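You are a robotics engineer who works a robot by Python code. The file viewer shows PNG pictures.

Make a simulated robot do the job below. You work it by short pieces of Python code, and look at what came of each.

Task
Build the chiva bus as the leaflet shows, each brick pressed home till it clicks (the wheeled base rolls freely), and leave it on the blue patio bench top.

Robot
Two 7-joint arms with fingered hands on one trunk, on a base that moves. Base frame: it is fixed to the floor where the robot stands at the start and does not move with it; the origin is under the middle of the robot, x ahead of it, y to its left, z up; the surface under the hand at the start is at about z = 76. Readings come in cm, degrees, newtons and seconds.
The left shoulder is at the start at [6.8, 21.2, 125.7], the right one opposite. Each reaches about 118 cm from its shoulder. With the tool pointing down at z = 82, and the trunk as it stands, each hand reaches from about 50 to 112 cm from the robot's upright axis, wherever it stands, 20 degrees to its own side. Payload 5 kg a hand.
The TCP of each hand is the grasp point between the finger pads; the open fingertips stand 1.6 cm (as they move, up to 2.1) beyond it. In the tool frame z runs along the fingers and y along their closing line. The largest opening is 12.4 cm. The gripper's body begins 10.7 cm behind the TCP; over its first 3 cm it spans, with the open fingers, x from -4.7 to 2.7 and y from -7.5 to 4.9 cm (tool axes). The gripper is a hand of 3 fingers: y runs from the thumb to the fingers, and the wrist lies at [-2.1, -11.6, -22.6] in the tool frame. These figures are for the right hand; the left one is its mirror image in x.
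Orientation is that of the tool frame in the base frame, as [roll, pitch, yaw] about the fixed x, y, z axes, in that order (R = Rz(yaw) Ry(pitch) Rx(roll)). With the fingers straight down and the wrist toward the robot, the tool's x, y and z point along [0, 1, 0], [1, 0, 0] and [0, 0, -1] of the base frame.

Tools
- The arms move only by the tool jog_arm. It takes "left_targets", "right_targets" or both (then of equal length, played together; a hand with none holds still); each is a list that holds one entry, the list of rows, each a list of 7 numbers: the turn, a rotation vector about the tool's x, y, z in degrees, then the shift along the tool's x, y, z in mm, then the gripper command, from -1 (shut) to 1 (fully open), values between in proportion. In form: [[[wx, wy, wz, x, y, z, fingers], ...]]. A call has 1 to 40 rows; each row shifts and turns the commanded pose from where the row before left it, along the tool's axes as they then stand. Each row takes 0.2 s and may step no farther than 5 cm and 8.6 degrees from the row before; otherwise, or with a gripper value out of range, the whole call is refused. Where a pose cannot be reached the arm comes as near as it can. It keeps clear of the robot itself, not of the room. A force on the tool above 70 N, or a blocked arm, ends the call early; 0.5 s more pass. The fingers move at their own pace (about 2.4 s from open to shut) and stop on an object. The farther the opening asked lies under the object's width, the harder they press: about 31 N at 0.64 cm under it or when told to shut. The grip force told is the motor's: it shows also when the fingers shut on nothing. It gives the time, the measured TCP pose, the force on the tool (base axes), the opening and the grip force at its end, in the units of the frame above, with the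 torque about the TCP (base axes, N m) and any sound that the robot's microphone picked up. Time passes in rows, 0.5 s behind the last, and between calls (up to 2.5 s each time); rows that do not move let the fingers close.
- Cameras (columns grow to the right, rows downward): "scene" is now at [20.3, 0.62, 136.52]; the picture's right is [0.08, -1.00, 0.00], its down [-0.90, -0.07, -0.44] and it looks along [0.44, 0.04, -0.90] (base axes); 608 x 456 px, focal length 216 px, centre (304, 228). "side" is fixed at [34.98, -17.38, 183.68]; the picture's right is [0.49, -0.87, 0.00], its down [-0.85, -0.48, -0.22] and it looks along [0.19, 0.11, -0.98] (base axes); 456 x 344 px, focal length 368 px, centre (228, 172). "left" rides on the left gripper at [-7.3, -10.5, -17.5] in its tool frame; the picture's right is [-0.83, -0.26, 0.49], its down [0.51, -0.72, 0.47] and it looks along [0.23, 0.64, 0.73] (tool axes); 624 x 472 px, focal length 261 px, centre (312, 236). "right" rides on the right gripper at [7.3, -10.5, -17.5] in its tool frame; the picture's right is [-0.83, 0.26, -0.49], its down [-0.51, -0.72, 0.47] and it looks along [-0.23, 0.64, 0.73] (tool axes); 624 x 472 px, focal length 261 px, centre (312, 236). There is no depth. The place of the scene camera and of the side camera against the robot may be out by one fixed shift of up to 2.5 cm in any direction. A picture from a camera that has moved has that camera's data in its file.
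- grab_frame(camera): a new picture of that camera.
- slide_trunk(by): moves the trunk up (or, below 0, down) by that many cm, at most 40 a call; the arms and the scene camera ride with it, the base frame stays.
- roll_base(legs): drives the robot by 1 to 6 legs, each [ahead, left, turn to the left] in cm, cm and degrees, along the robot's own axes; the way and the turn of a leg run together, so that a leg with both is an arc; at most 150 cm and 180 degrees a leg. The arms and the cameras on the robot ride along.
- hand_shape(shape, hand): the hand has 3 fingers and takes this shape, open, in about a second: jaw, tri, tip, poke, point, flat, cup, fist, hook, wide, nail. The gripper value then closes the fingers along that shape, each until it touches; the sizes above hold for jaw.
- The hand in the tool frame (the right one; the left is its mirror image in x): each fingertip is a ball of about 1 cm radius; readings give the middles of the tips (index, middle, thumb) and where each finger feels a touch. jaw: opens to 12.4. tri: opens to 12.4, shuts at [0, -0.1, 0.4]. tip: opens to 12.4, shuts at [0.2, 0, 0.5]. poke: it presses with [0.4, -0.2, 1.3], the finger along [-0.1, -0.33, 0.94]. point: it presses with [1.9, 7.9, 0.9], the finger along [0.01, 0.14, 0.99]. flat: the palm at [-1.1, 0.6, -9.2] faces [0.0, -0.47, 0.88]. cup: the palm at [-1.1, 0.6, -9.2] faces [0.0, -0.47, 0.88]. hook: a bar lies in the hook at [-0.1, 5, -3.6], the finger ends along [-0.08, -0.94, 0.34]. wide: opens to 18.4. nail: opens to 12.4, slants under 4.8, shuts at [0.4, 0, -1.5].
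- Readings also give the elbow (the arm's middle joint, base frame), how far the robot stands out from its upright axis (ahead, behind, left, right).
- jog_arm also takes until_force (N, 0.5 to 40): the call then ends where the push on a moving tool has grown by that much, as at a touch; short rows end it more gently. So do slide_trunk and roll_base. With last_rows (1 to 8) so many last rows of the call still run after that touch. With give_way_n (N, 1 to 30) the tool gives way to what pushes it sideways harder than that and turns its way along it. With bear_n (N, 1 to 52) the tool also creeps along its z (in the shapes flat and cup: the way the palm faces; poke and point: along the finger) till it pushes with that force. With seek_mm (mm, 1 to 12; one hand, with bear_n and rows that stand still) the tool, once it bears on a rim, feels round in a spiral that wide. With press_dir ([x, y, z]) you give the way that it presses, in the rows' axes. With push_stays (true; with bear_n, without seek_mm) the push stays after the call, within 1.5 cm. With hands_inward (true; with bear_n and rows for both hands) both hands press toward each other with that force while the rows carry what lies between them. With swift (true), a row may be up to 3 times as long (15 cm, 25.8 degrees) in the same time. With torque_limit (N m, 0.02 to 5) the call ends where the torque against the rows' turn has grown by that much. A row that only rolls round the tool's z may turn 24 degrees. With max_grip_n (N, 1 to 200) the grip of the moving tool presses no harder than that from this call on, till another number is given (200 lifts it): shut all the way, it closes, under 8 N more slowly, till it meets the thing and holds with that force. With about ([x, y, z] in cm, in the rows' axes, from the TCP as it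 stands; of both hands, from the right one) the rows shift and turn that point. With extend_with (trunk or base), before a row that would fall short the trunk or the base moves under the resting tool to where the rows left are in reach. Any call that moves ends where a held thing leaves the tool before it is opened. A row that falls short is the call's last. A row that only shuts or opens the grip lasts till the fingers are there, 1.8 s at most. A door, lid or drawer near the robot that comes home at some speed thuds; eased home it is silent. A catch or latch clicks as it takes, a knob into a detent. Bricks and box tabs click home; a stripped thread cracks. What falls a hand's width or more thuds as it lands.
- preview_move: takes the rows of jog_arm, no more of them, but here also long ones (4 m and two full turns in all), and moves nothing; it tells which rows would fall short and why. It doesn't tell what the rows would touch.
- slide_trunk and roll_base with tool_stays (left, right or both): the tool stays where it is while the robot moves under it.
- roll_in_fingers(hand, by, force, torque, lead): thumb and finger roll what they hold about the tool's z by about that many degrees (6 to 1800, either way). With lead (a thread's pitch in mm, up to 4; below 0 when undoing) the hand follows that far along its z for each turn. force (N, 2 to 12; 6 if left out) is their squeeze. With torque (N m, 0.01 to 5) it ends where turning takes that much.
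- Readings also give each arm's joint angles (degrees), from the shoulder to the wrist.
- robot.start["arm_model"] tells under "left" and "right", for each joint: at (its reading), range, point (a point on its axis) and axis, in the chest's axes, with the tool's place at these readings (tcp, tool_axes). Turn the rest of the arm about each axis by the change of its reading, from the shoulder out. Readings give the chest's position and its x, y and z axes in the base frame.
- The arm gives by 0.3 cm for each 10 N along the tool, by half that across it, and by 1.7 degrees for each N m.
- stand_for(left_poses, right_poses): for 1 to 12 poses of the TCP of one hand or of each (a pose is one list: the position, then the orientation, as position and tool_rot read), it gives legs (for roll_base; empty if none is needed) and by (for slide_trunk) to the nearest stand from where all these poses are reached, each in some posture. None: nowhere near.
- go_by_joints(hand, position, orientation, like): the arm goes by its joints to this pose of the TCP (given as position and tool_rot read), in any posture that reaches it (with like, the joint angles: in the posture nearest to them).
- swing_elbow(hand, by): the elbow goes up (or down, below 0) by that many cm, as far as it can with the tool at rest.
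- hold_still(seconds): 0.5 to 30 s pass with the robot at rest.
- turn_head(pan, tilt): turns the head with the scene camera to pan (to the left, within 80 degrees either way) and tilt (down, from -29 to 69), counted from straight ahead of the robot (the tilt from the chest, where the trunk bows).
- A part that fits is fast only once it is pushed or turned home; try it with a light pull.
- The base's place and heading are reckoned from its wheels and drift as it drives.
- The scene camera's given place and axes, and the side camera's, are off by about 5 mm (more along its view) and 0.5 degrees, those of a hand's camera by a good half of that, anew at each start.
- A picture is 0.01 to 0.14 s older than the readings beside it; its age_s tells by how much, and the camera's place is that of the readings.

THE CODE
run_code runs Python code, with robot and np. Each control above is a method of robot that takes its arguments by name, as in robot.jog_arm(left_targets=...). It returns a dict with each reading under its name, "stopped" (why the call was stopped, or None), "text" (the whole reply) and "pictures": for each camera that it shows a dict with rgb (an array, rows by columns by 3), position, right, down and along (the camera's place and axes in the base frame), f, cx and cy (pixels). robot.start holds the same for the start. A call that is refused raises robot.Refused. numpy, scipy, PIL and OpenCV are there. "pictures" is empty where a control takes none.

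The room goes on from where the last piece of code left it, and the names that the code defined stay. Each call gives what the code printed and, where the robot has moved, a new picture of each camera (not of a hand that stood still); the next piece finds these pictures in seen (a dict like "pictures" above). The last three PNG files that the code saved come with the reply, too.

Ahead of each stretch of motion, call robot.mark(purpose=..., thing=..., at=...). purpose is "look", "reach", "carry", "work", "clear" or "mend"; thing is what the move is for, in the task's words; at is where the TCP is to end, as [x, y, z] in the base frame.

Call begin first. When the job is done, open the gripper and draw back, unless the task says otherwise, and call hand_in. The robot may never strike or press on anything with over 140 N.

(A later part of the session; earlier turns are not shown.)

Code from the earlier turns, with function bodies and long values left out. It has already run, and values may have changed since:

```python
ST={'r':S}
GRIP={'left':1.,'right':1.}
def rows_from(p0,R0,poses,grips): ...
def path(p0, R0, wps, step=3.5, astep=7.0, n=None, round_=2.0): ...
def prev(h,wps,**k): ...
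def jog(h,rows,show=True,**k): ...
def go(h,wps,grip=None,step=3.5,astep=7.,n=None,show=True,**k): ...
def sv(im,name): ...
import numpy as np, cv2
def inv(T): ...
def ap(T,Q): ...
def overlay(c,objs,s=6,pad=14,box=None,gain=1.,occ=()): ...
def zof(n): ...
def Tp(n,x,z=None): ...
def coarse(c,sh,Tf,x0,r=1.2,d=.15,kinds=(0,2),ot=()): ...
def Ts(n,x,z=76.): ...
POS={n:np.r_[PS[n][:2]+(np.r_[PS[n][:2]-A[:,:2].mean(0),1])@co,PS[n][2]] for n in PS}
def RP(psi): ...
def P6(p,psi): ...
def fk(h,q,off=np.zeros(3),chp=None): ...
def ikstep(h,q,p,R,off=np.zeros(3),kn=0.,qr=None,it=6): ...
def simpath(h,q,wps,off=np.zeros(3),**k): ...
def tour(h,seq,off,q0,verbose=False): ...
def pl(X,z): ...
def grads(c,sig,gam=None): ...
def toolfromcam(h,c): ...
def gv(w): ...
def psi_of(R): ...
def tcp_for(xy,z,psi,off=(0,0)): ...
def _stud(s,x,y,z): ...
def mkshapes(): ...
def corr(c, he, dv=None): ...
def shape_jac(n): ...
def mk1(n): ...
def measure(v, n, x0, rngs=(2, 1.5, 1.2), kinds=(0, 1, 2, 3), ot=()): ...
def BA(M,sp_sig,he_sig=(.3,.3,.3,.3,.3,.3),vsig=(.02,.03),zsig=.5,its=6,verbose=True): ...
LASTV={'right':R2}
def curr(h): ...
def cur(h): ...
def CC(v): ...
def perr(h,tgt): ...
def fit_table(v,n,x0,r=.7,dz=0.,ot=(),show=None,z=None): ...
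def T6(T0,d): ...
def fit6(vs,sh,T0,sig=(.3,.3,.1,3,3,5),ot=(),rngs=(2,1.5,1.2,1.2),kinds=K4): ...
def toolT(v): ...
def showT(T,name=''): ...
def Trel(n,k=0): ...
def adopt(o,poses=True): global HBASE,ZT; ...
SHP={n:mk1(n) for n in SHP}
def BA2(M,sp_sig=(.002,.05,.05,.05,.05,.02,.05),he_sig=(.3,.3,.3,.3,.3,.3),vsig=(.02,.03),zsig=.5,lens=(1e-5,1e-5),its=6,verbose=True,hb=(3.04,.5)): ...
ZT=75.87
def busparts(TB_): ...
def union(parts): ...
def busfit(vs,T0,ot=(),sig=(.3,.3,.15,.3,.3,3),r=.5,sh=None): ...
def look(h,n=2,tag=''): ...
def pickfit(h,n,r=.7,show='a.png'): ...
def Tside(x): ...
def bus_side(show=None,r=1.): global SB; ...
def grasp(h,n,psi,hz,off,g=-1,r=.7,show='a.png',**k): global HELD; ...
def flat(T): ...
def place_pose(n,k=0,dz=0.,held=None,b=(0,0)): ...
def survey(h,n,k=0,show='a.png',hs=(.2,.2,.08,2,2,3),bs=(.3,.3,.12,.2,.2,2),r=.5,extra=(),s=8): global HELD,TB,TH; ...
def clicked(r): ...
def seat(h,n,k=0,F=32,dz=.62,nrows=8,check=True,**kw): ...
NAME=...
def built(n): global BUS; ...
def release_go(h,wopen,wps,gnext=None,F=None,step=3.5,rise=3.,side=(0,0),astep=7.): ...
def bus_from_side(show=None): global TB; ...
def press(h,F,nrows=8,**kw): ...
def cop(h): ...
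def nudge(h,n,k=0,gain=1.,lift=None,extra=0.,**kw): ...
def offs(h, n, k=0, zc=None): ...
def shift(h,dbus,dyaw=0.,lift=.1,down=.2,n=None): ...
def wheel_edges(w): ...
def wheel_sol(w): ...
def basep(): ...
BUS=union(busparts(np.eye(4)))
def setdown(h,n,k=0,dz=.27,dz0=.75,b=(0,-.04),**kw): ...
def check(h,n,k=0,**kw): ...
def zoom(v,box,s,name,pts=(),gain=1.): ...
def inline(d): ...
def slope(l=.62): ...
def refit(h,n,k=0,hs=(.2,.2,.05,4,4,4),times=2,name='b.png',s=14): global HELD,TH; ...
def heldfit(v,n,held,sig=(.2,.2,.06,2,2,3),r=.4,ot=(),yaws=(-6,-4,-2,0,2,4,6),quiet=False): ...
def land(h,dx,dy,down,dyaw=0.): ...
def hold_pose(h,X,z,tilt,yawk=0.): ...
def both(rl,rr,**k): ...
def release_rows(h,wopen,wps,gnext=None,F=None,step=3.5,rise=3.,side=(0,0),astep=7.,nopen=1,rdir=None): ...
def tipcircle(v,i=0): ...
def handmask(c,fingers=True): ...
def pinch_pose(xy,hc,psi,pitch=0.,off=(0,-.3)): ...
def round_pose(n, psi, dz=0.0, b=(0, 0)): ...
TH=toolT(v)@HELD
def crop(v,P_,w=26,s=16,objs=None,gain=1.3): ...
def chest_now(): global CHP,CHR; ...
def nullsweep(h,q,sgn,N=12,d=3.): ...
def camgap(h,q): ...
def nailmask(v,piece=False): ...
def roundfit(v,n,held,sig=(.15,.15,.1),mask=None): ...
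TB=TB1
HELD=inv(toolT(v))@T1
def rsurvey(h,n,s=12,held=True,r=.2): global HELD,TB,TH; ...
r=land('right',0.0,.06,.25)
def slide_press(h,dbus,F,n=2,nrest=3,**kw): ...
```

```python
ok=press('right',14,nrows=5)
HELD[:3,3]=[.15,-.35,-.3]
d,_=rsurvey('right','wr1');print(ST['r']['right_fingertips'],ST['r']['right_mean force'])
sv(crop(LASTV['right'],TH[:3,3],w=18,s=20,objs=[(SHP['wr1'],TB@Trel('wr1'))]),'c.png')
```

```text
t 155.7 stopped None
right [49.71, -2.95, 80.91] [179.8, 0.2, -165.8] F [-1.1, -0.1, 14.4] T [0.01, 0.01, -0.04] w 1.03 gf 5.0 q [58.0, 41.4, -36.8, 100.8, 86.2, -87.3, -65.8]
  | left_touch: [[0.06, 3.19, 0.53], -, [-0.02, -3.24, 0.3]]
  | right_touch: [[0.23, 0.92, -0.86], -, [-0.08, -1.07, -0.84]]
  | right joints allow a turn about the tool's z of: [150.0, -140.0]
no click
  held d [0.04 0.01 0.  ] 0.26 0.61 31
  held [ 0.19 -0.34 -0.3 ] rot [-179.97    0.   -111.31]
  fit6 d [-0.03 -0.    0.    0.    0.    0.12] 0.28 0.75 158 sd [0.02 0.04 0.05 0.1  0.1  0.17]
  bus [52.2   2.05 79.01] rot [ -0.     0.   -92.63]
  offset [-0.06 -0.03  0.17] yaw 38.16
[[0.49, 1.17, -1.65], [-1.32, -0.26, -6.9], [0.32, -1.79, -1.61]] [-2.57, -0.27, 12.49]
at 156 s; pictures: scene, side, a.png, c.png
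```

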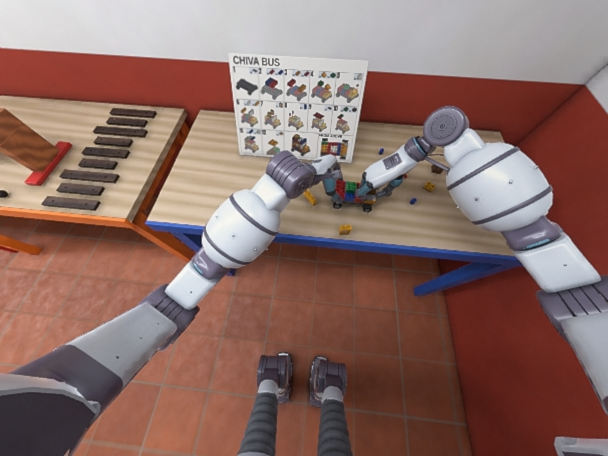

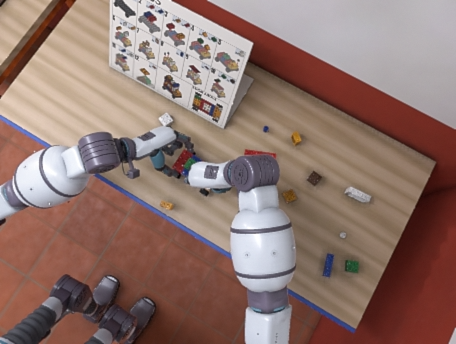

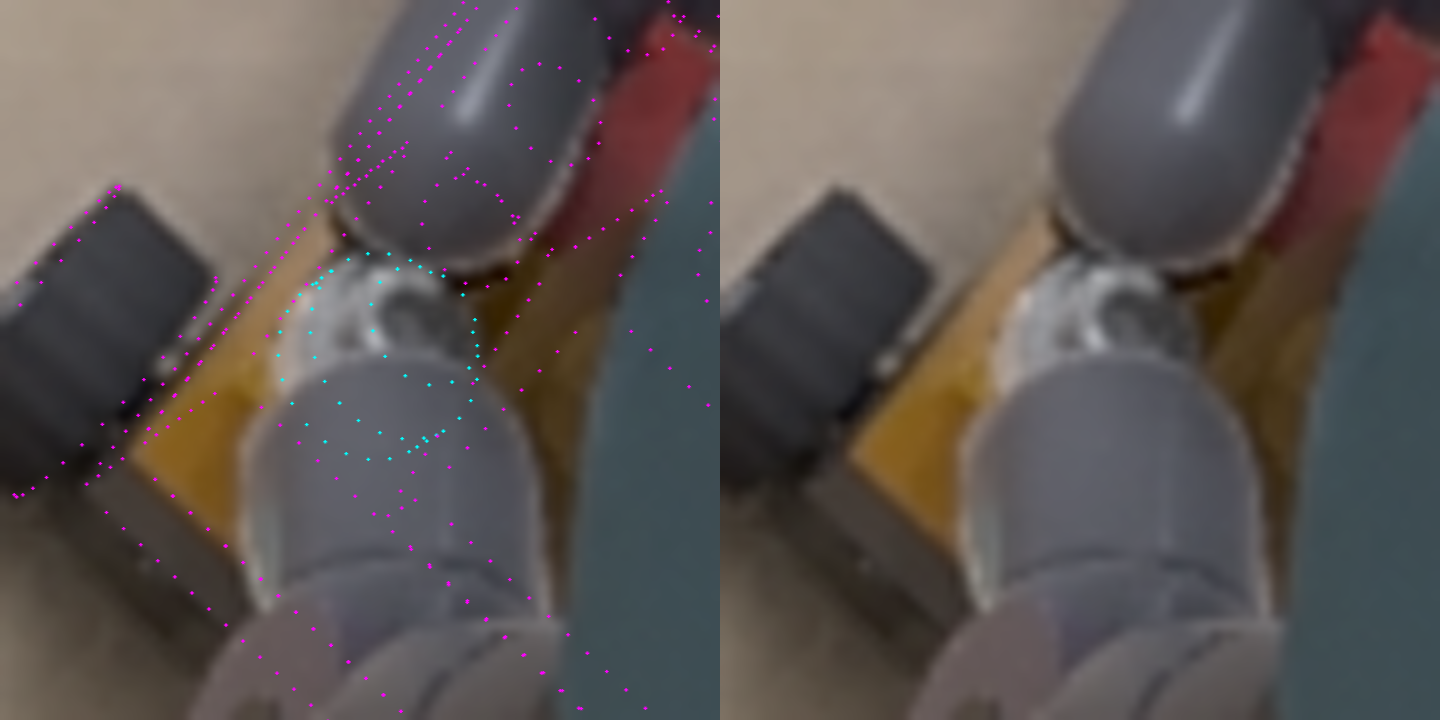

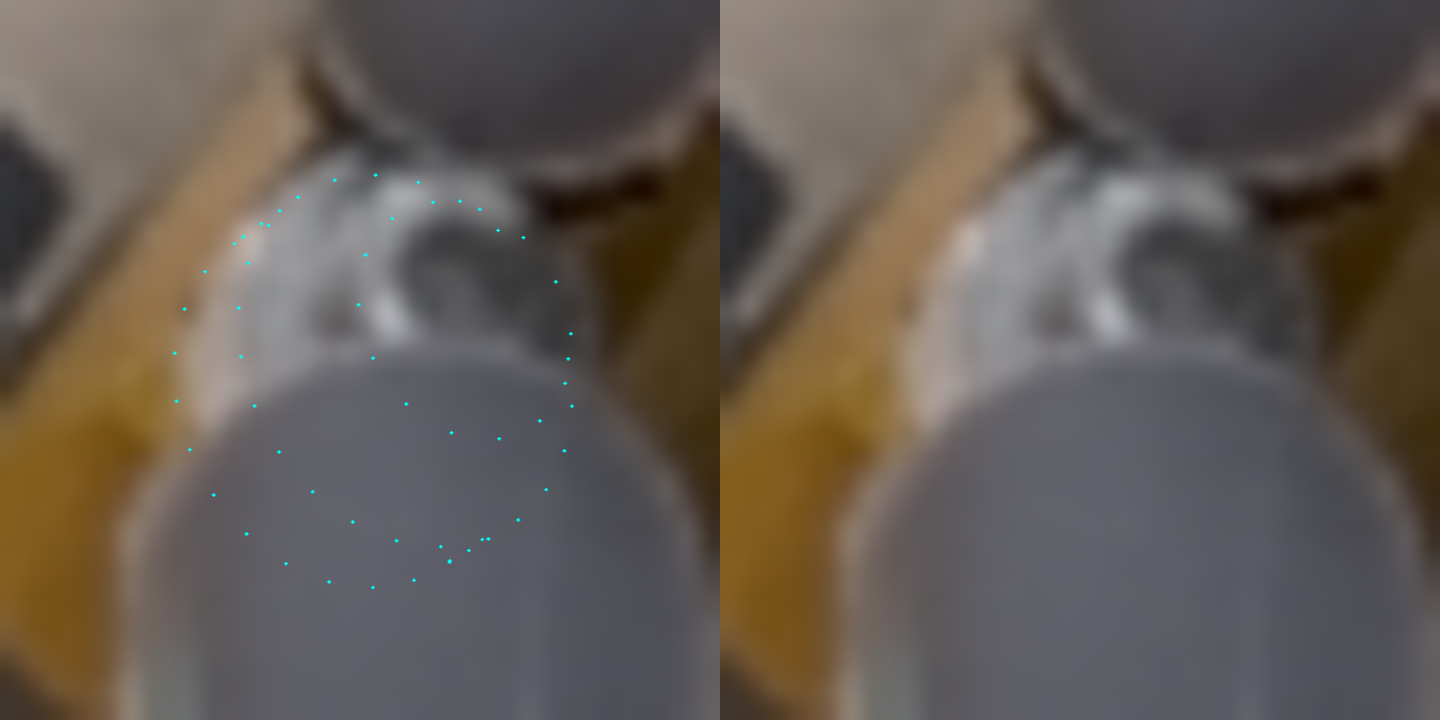

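```python
p,R=cur('right');robot.mark(purpose='work',thing=NAME['wr1'],at=[float(p[0]),float(p[1]),float(p[2]+1.1)])
g=gv(1.75)
r=jog('right',[[0,0,0,0,0,-4,-1],[0,0,0,0,0,0,g],[0,0,0,0,0,-6,g],[0,0,0,0,0,-6,g]])
v=look('right',n=4,tag='wr1 loose');M=nailmask(v);v['mask']=cv2.dilate(M,np.ones((3,3),np.uint8))
TB=busfit([v],flat(TB),[(SHP['wr1'],TB@Trel('wr1'))],sig=(.3,.3,.05,.1,.1,.3),r=.2);showT(TB,'bus')
Ts=TB@Trel('wr1');print(ap(inv(toolT(v)),Ts[:3,3]),r['right_fingertips'])
sv(crop(v,Ts[:3,3],w=30,s=12,objs=[(SHP['wr1'],Ts),(BUS,TB)]),'c.png')
```

```text
t 157.8 stopped None
right [49.77, -2.89, 81.71] [179.9, 0.0, -165.7] F [-0.4, -1.1, 0.8] T [0.01, 0.02, 0.03] w 1.77 gf 0.2 q [58.6, 41.5, -36.6, 101.3, 86.6, -88.1, -64.9]
  | left_touch: [[-0.07, 3.06, 0.49], -, [0.07, -3.25, 0.37]]
  | right joints allow a turn about the tool's z of: [150.0, -140.0]
  fit6 d [ 0.02  0.02  0.    0.   -0.   -0.03] 0.3 0.69 205 sd [0.02 0.04 0.05 0.1  0.1  0.17]
  bus [52.25  2.11 79.01] rot [  0.     0.   -92.66]
[ 0.23 -0.38  0.83] [[0.5, 1.76, -1.54], [-1.32, -0.51, -6.19], [0.21, -2.01, -1.62]]
at 158 s; pictures: scene, right, side, c.png
```

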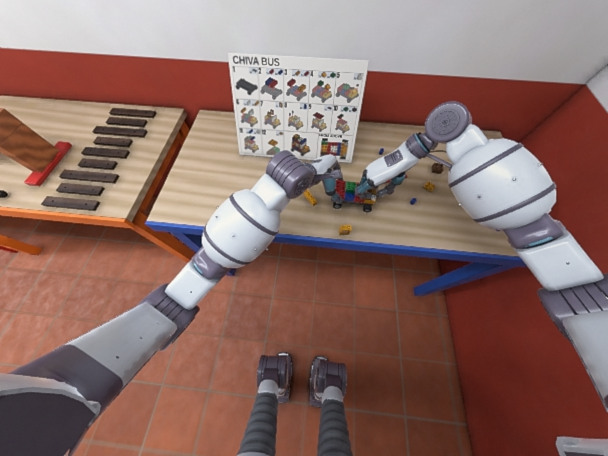

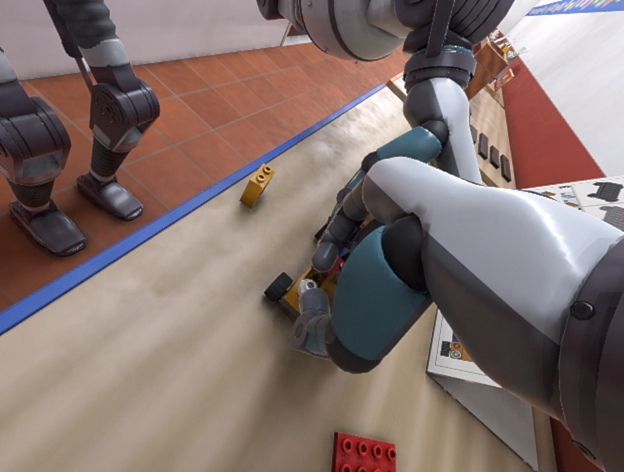

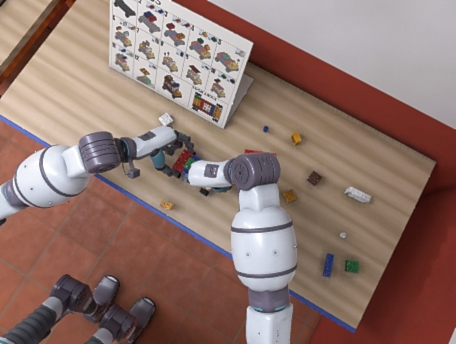

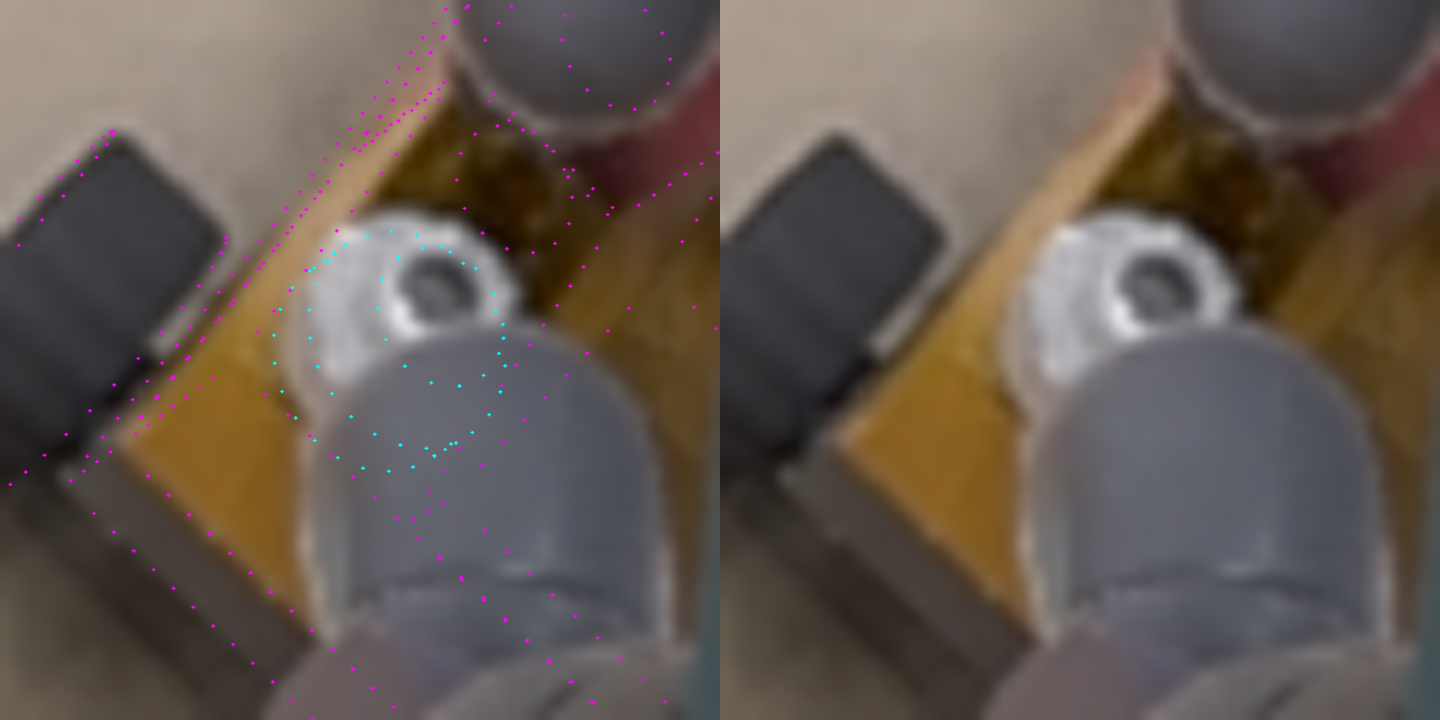

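```python
r=jog('right',[[0,0,0,0,0,-2.5,gv(1.0)],[0,0,0,0,0,0,-1]]);print(r['right_fingertips'])
ok=press('right',13,nrows=6);print(ST['r']['right_fingertips'],ST['r']['right_mean force'])
v=look('right',n=4,tag='wr1 press');Ts=TB@Trel('wr1');print(ap(inv(toolT(v)),Ts[:3,3]))
sv(crop(v,Ts[:3,3],w=30,s=12,objs=[(SHP['wr1'],Ts),(BUS,TB)]),'c.png')
```

```text
t 159.4 stopped None
right [49.78, -3.09, 81.96] [179.9, 0.0, -165.7] F [0.1, 0.1, -0.1] T [-0.02, 0.01, -0.03] w 0.0 gf 4.7 q [58.8, 41.6, -36.6, 101.4, 86.7, -88.2, -64.8]
  | left_touch: [[0.06, 3.18, 0.51], -, [0.02, -3.22, 0.27]]
  | right joints allow a turn about the tool's z of: [150.0, -140.0]
[[0.56, 0.67, -1.4], [-1.31, -0.44, -5.66], [0.3, -1.04, -1.6]]
t 160.7 stopped None
right [49.85, -2.95, 81.4] [179.8, 0.1, -165.9] F [-0.3, -0.1, 12.5] T [-0.06, 0.05, -0.02] w 0.0 gf 5.1 q [58.5, 41.4, -36.7, 100.9, 86.5, -87.8, -65.3]
  | left_touch: [[-0.02, 3.14, 0.53], -, [-0.01, -3.15, 0.27]]
  | right_touch: [[0.64, -0.06, -1.14], -, -]
  | right joints allow a turn about the tool's z of: [160.0, -140.0]
  | heard: click
CLICK
[[0.69, 0.52, -1.59], [-1.21, -0.32, -6.85], [0.27, -1.03, -1.66]] [0.28, 0.27, 8.38]
[ 0.35 -0.32  0.49]
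at 161 s; pictures: scene, right, side, c.png
```

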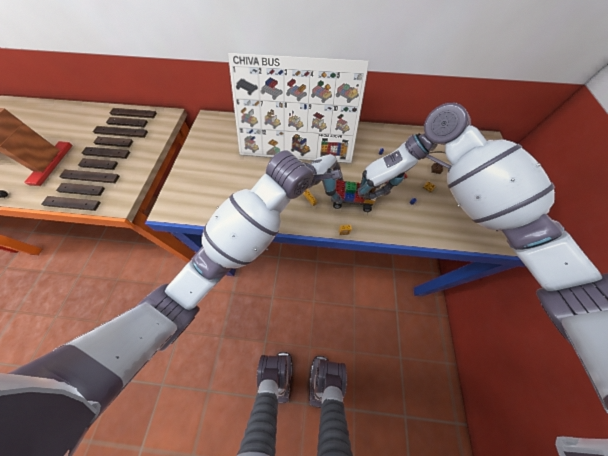

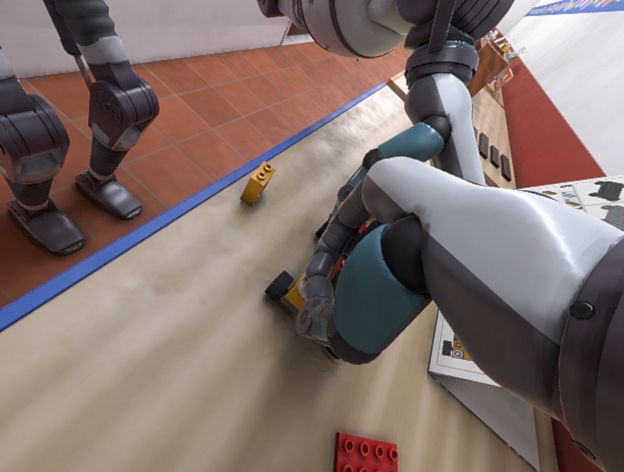

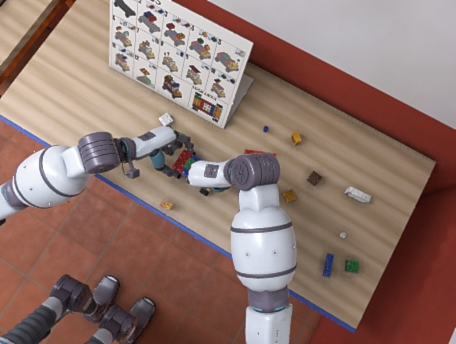

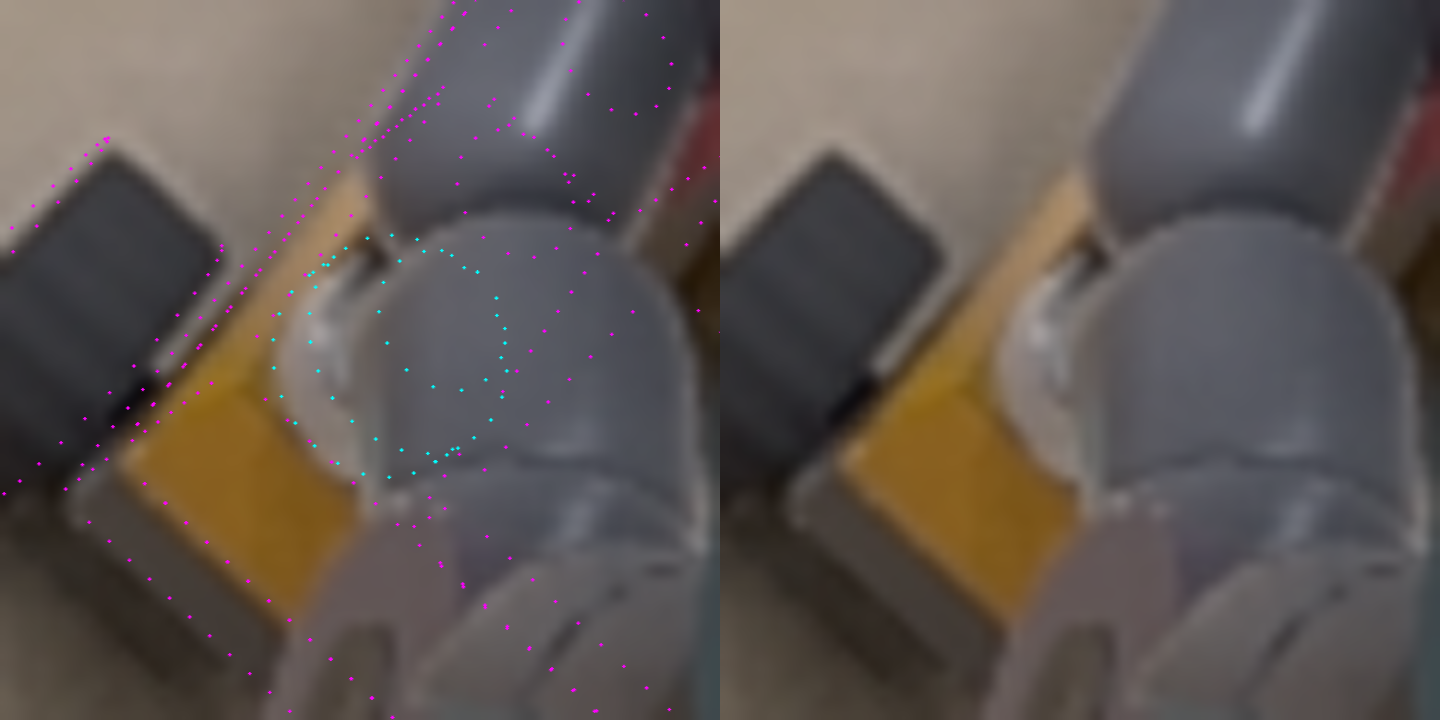

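```python
built('wr1')
x=POS['wr2'];psi=30
Hv=tcp_for(x[:2],ZT+1.2,psi,(-.3,.6))
p,R=cur('right')
wps=[(p+[-.3,-.5,2.5],R),((p+Hv[0])/2+[0,0,5.5],RP(68)),(Hv[0]+[-.6,.6,2.8],RP(psi+3)),Hv]
out=simpath('right',ST['r']['right_joint angles'],wps)
for q,e,pts in out[::4]+[out[-1]]: print(np.round(q),round(e,2),np.round(pts[3],1),np.round(pts[5],1))
prev('right',wps,step=4)
```

```text
[ 59.  42. -36. 102.  87. -88. -64.] 0.0 [ 17.8 -37.2  96.6] [ 54.6 -14.  105.2]
[ 54.  50. -29. 103.  89. -83. -58.] 0.0 [ 13.5 -42.   99. ] [ 52.9 -23.4 106.8]
[ 49.  56. -22. 100.  89. -76. -52.] 0.0 [  9.  -45.8 101.7] [ 51.1 -33.  107.2]
[ 42.  61. -17.  95.  88. -67. -46.] 0.0 [  5.4 -48.  103.6] [ 49.1 -41.3 105.4]
[ 38.  63. -13.  88.  86. -60. -40.] 0.0 [  3.2 -49.  104.6] [ 47.5 -48.8 103.1]
[ 37.  61. -13.  84.  83. -56. -36.] 0.0 [  3.3 -48.3 103.4] [ 47.3 -51.1  99.6]
every row is in reach
right fingertips at the last pose, as now bent (base frame): [[56.2, -42.7, 78.3], [56.5, -44.7, 83.6], [55.1, -43.8, 78.4]]
at 161 s; pictures: scene, side
```

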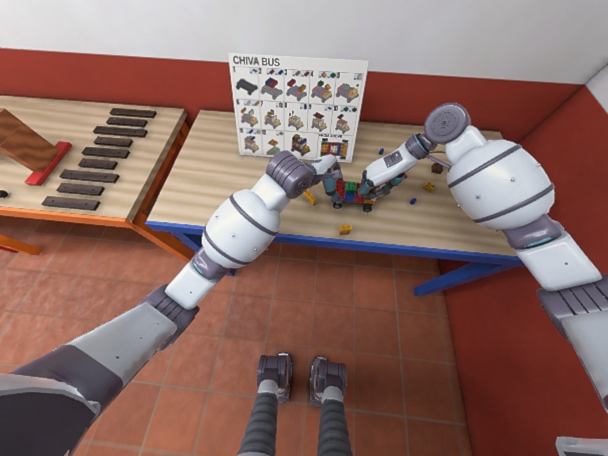

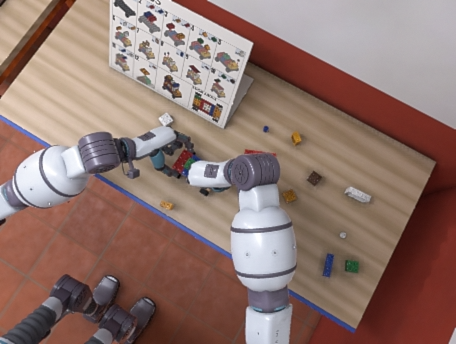

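```python
robot.mark(purpose='reach',thing=NAME['wr2'],at=[float(a) for a in Hv[0]])
p,R=cur('right');p=p+[0,0,.35]
ps=path(p,R,[(p+[0,0,2.],R)]+wps[1:],step=4)
g=gv(2.6)
rows=[[0,0,0,0,0,-7,-1]]+rows_from(p,R,ps,[-1]+[g]*(len(ps)-1))
r=jog('right',rows);perr('right',Hv);print(r['right_fingertips'])
v=look('right',n=3,tag='wr2 hover');v['mask']=None
x=fit_table(v,'wr2',POS['wr2'],r=.7);T=Tp('wr2',x);showT(inv(toolT(v))@T,'in hand')
sv(crop(v,T[:3,3],w=30,s=12,objs=[(SHP['wr2'],T)]),'a.png')
vl=look('left',n=3,tag='bus after wr1');sv(crop(vl,ap(TB,[4,0,2]),w=60,s=6,objs=[(BUS,TB)]),'b.png')
```

```text
t 164.1 stopped None
right [56.04, -43.52, 77.03] [-179.5, 0.1, 119.9] F [-0.2, -0.5, 0.1] T [0.03, 0.0, -0.01] w 2.62 gf 0.0 q [37.1, 61.1, -12.5, 83.6, 82.4, -56.4, -36.2]
  | left_touch: [[0.04, 3.08, 0.53], -, [0.0, -3.26, 0.35]]
  | right joints allow a turn about the tool's z of: [130.0, -140.0]
  pose [ 56.04 -43.52  77.03] err [-0.26 -0.05 -0.04] rot err [-0.34  0.38 -0.1 ]
[[0.45, 2.3, -1.42], [-1.21, -0.35, -5.68], [0.26, -2.34, -1.73]]
  wr2 [ 56.98 -43.37 -60.38] 0.28 0.81 67
  in hand [-0.27  0.91  1.1 ] rot [-179.46   -0.21 -179.54]
at 164 s; pictures: scene, right, side, a.png, b.png
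```

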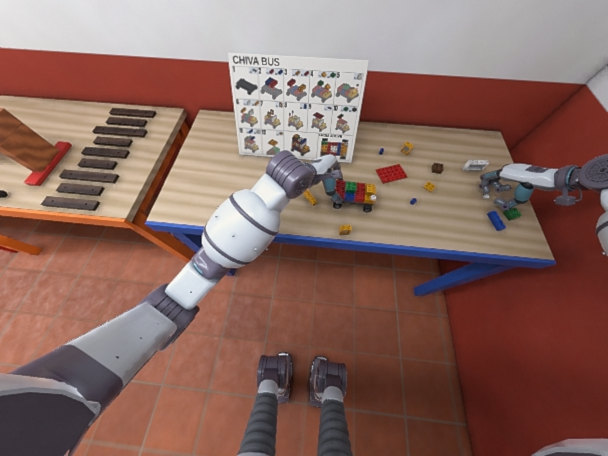

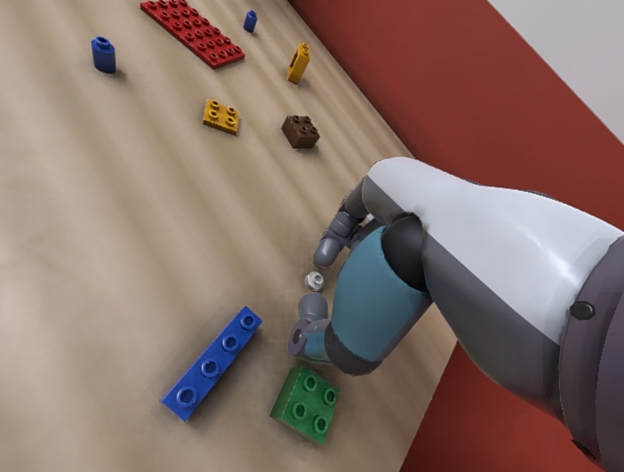

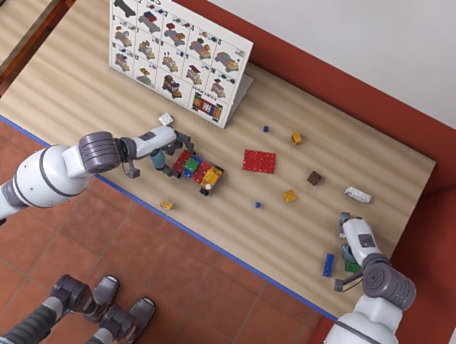

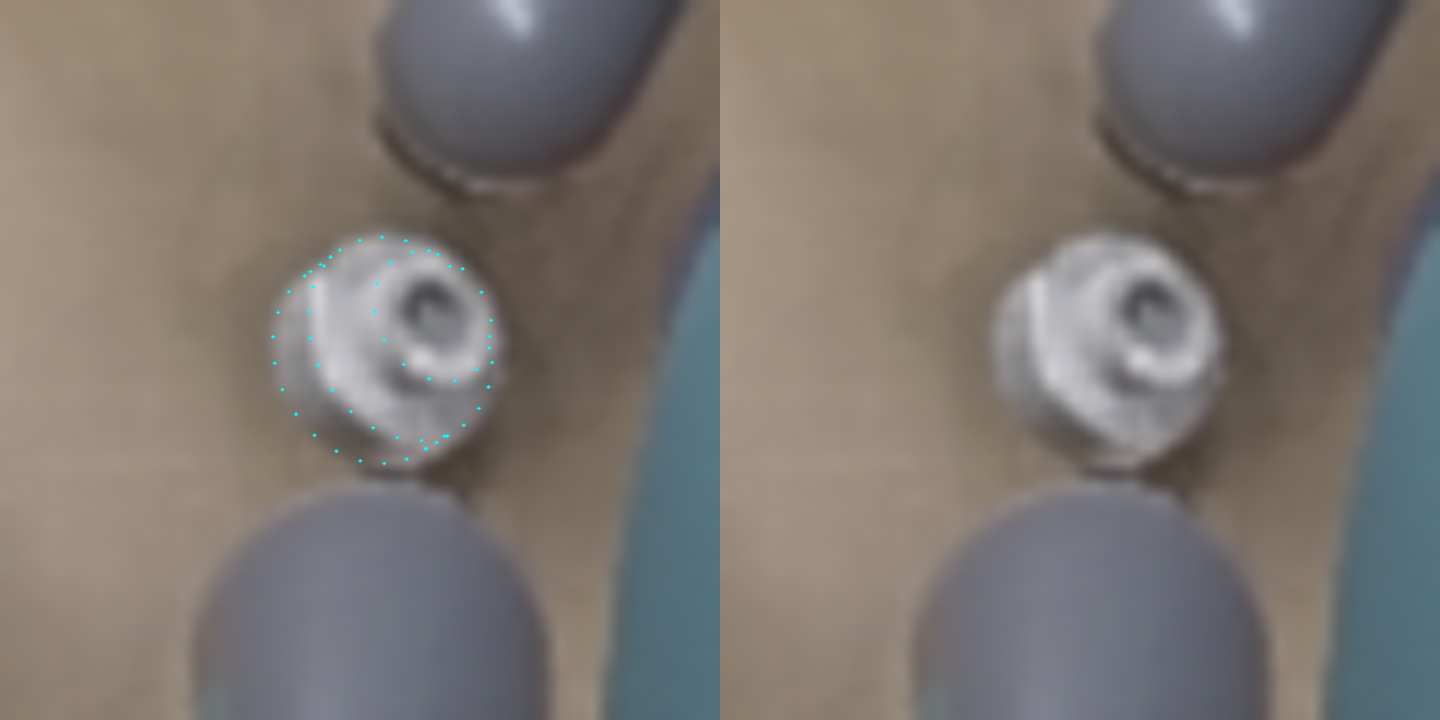

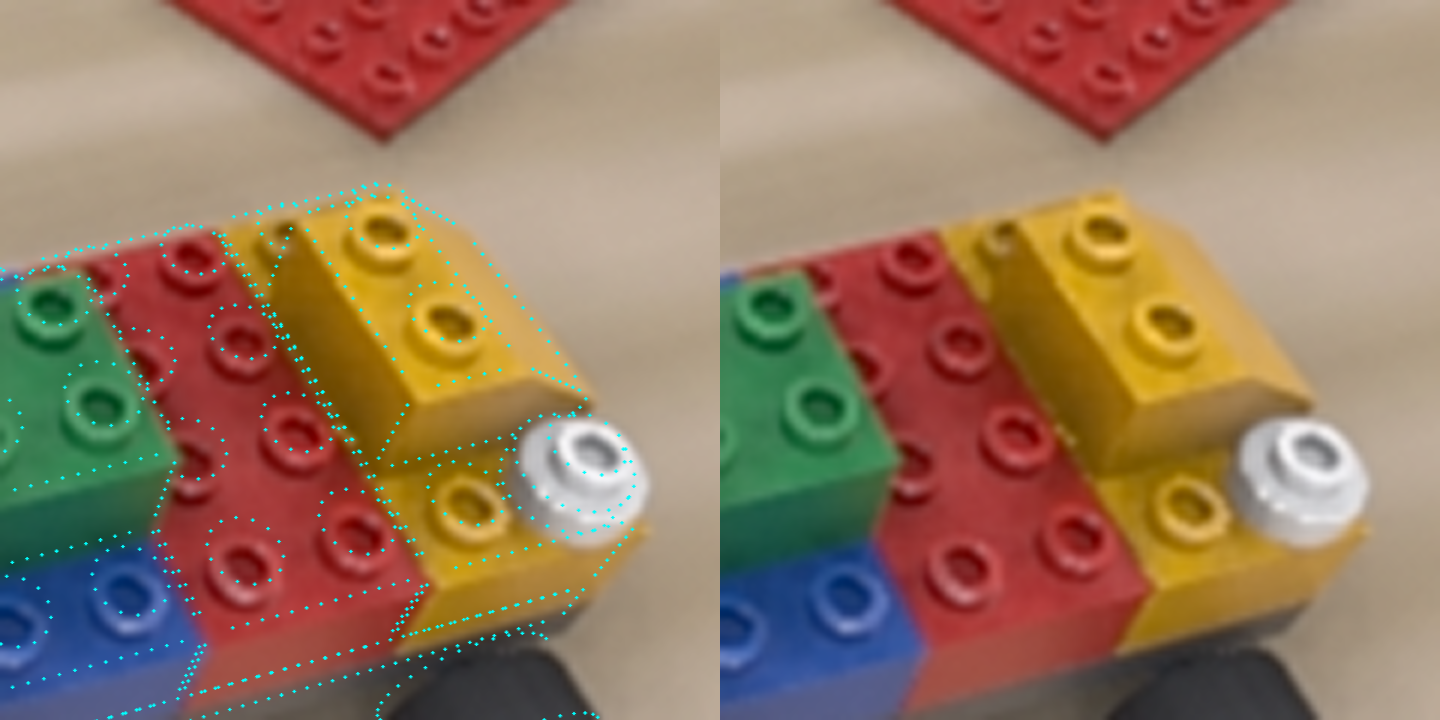

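```python
POS['wr2']=x
Gp=tcp_for(x[:2],75.6,30,(.37,-.3));robot.mark(purpose='reach',thing=NAME['wr2'],at=[float(a) for a in Gp[0]])
r=go('right',[Gp],n=3);perr('right',Gp)
r=jog('right',[[0,0,0,0,0,0,GRIP['right']]]*3,bear_n=3)
v=look('right',n=3,tag='wr2 down');v['mask']=None
x=fit_table(v,'wr2',POS['wr2'],r=.4);T=Tp('wr2',x);showT(inv(toolT(v))@T,'in hand');print(r['right_fingertips'])
sv(crop(v,T[:3,3],w=30,s=12,objs=[(SHP['wr2'],T)]),'a.png')
```

```text
t 165.4 stopped None
right [57.4, -43.42, 75.7] [179.8, -0.3, 119.9] F [0.8, 0.2, 0.8] T [0.02, 0.0, -0.01] w 2.62 gf 0.0 q [39.4, 58.9, -13.6, 80.5, 82.1, -56.5, -38.2]
  | left_touch: [[0.09, 3.1, 0.47], -, [-0.01, -3.2, 0.22]]
  | right joints allow a turn about the tool's z of: [140.0, -140.0]
  pose [ 57.4  -43.42  75.7 ] err [-0.02  0.12  0.1 ] rot err [ 0.36 -0.02 -0.1 ]
t 166.3 stopped None
right [57.38, -43.55, 75.47] [179.7, -0.2, 119.9] F [0.5, 0.0, 2.7] T [0.05, -0.02, 0.02] w 2.65 gf 0.1 q [39.5, 58.6, -13.6, 80.1, 82.1, -56.4, -38.6]
  | left_touch: [[0.01, 3.11, 0.47], -, [-0.07, -3.23, 0.35]]
  | right_touch: [[1.02, 1.67, -0.52], -, -]
  | right joints allow a turn about the tool's z of: [140.0, -140.0]
  wr2 [ 56.89 -43.46 -60.38] 0.22 0.87 67
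  in hand [ 0.4  -0.44 -0.47] rot [ 179.76    0.22 -179.58]
[[0.43, 2.32, -1.47], [-1.21, -0.35, -5.68], [0.26, -2.34, -1.73]]
at 166 s; pictures: scene, right, side, a.png
```

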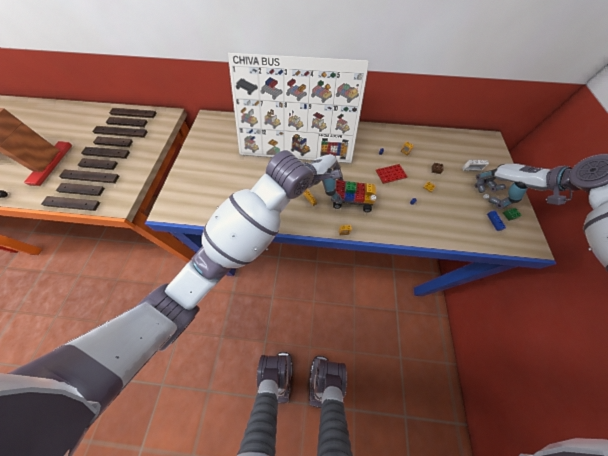

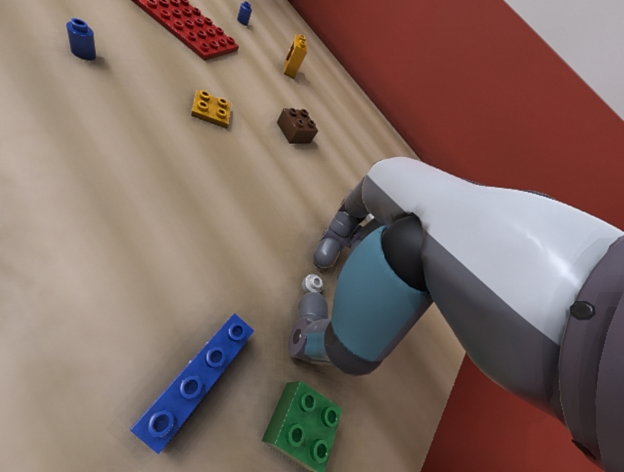

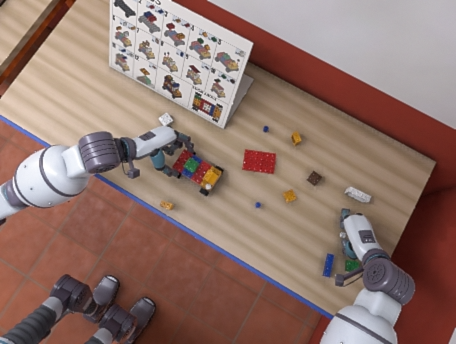

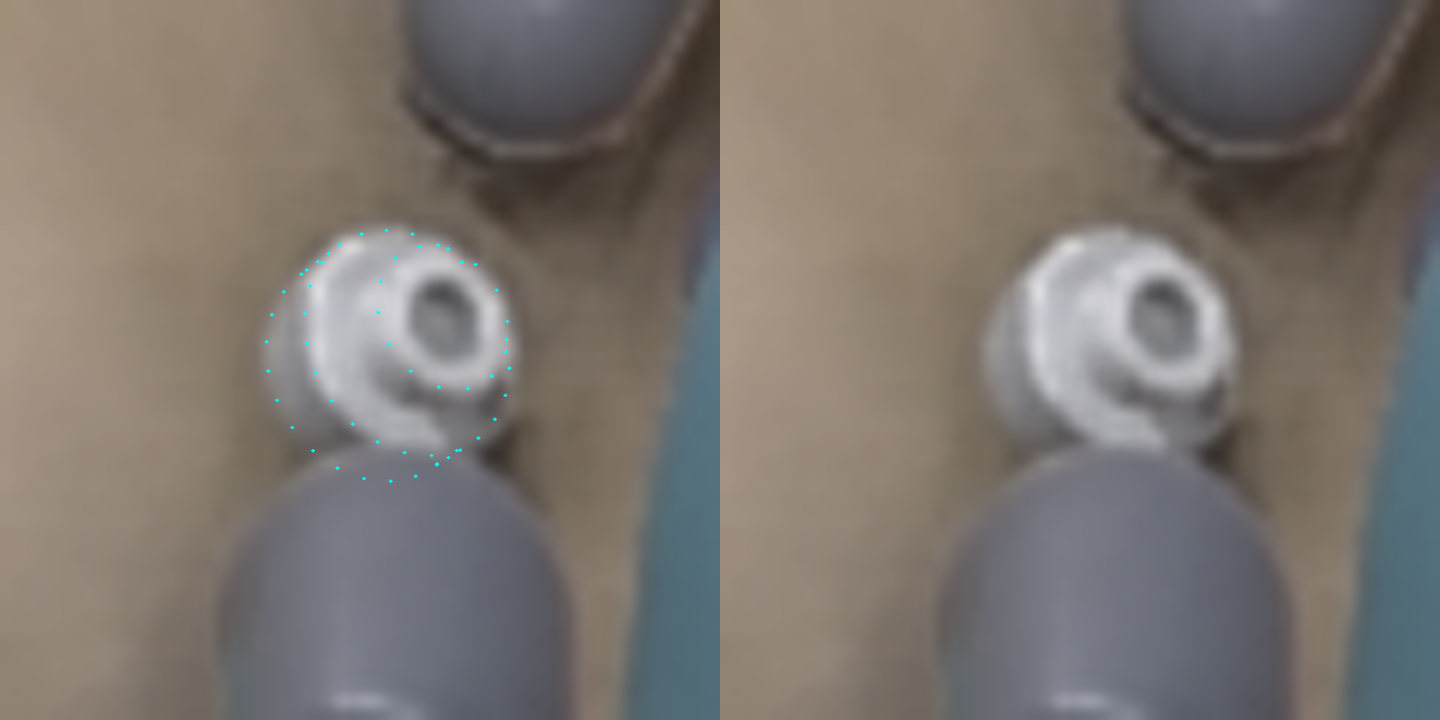

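```python
r=jog('right',[[0,0,0,.6,-.8,0,-1],[0,0,0,0,0,0,-1],[0,0,0,0,0,0,-1]],bear_n=3,max_grip_n=5);print(r['right_fingertips'])
v=look('right',n=3,tag='wr2 grip');M=nailmask(v);v['mask']=M
x=fit_table(v,'wr2',x,r=.3);T=Tp('wr2',x);HELD=inv(toolT(v))@T;showT(HELD,'in hand')
sv(crop(v,T[:3,3],w=20,s=18,objs=[(SHP['wr2'],T)]),'a.png')
if r['right_gripper_width']>.85 and r['right_grip_force']>3:
    robot.mark(purpose='carry',thing=NAME['wr2'],at=[57.4,-43.5,78.6])
    r=jog('right',[[0,0,0,0,0,-8,-1]]*4);print(r['right_fingertips'])
    v=look('right',n=3,tag='wr2 lifted');T=toolT(v)@HELD
    sv(crop(v,T[:3,3],w=20,s=18,objs=[(SHP['wr2'],T)]),'b.png')
```

```text
t 167.4 stopped None
right [57.36, -43.5, 75.42] [179.7, -0.2, 119.9] F [-0.7, 0.4, 1.9] T [0.02, -0.03, -0.01] w 1.04 gf 5.3 q [39.2, 58.8, -13.5, 80.4, 82.1, -56.4, -38.4]
  | left_touch: [[-0.02, 3.09, 0.45], -, [-0.02, -3.16, 0.26]]
  | right_touch: [[0.67, 0.7, -0.81], -, [0.37, -0.88, -1.06]]
  | right joints allow a turn about the tool's z of: [140.0, -140.0]
[[0.58, 1.44, -1.36], [-1.21, -0.35, -5.68], [0.36, -1.77, -1.59]]
  wr2 [ 56.93 -43.41 -60.38] 0.27 0.87 30
  in hand [ 0.33 -0.29 -0.48] rot [ 179.77    0.21 -179.62]
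t 168.9 stopped None
right [57.14, -43.61, 78.47] [179.8, -0.2, 119.9] F [-0.3, 0.8, 1.0] T [-0.01, 0.03, 0.01] w 0.87 gf 5.3 q [39.2, 60.7, -12.6, 82.8, 82.5, -57.8, -36.2]
  | left_touch: [[-0.05, 3.01, 0.49], -, [0.03, -3.12, 0.34]]
  | right_touch: [[0.33, 0.6, -0.7], -, [0.46, -0.99, -0.67]]
  | right joints allow a turn about the tool's z of: [190.0, -140.0]
[[0.66, 1.3, -1.52], [-1.18, -0.44, -6.81], [0.37, -1.71, -1.53]]
at 169 s; pictures: scene, right, side, a.png, b.png
```

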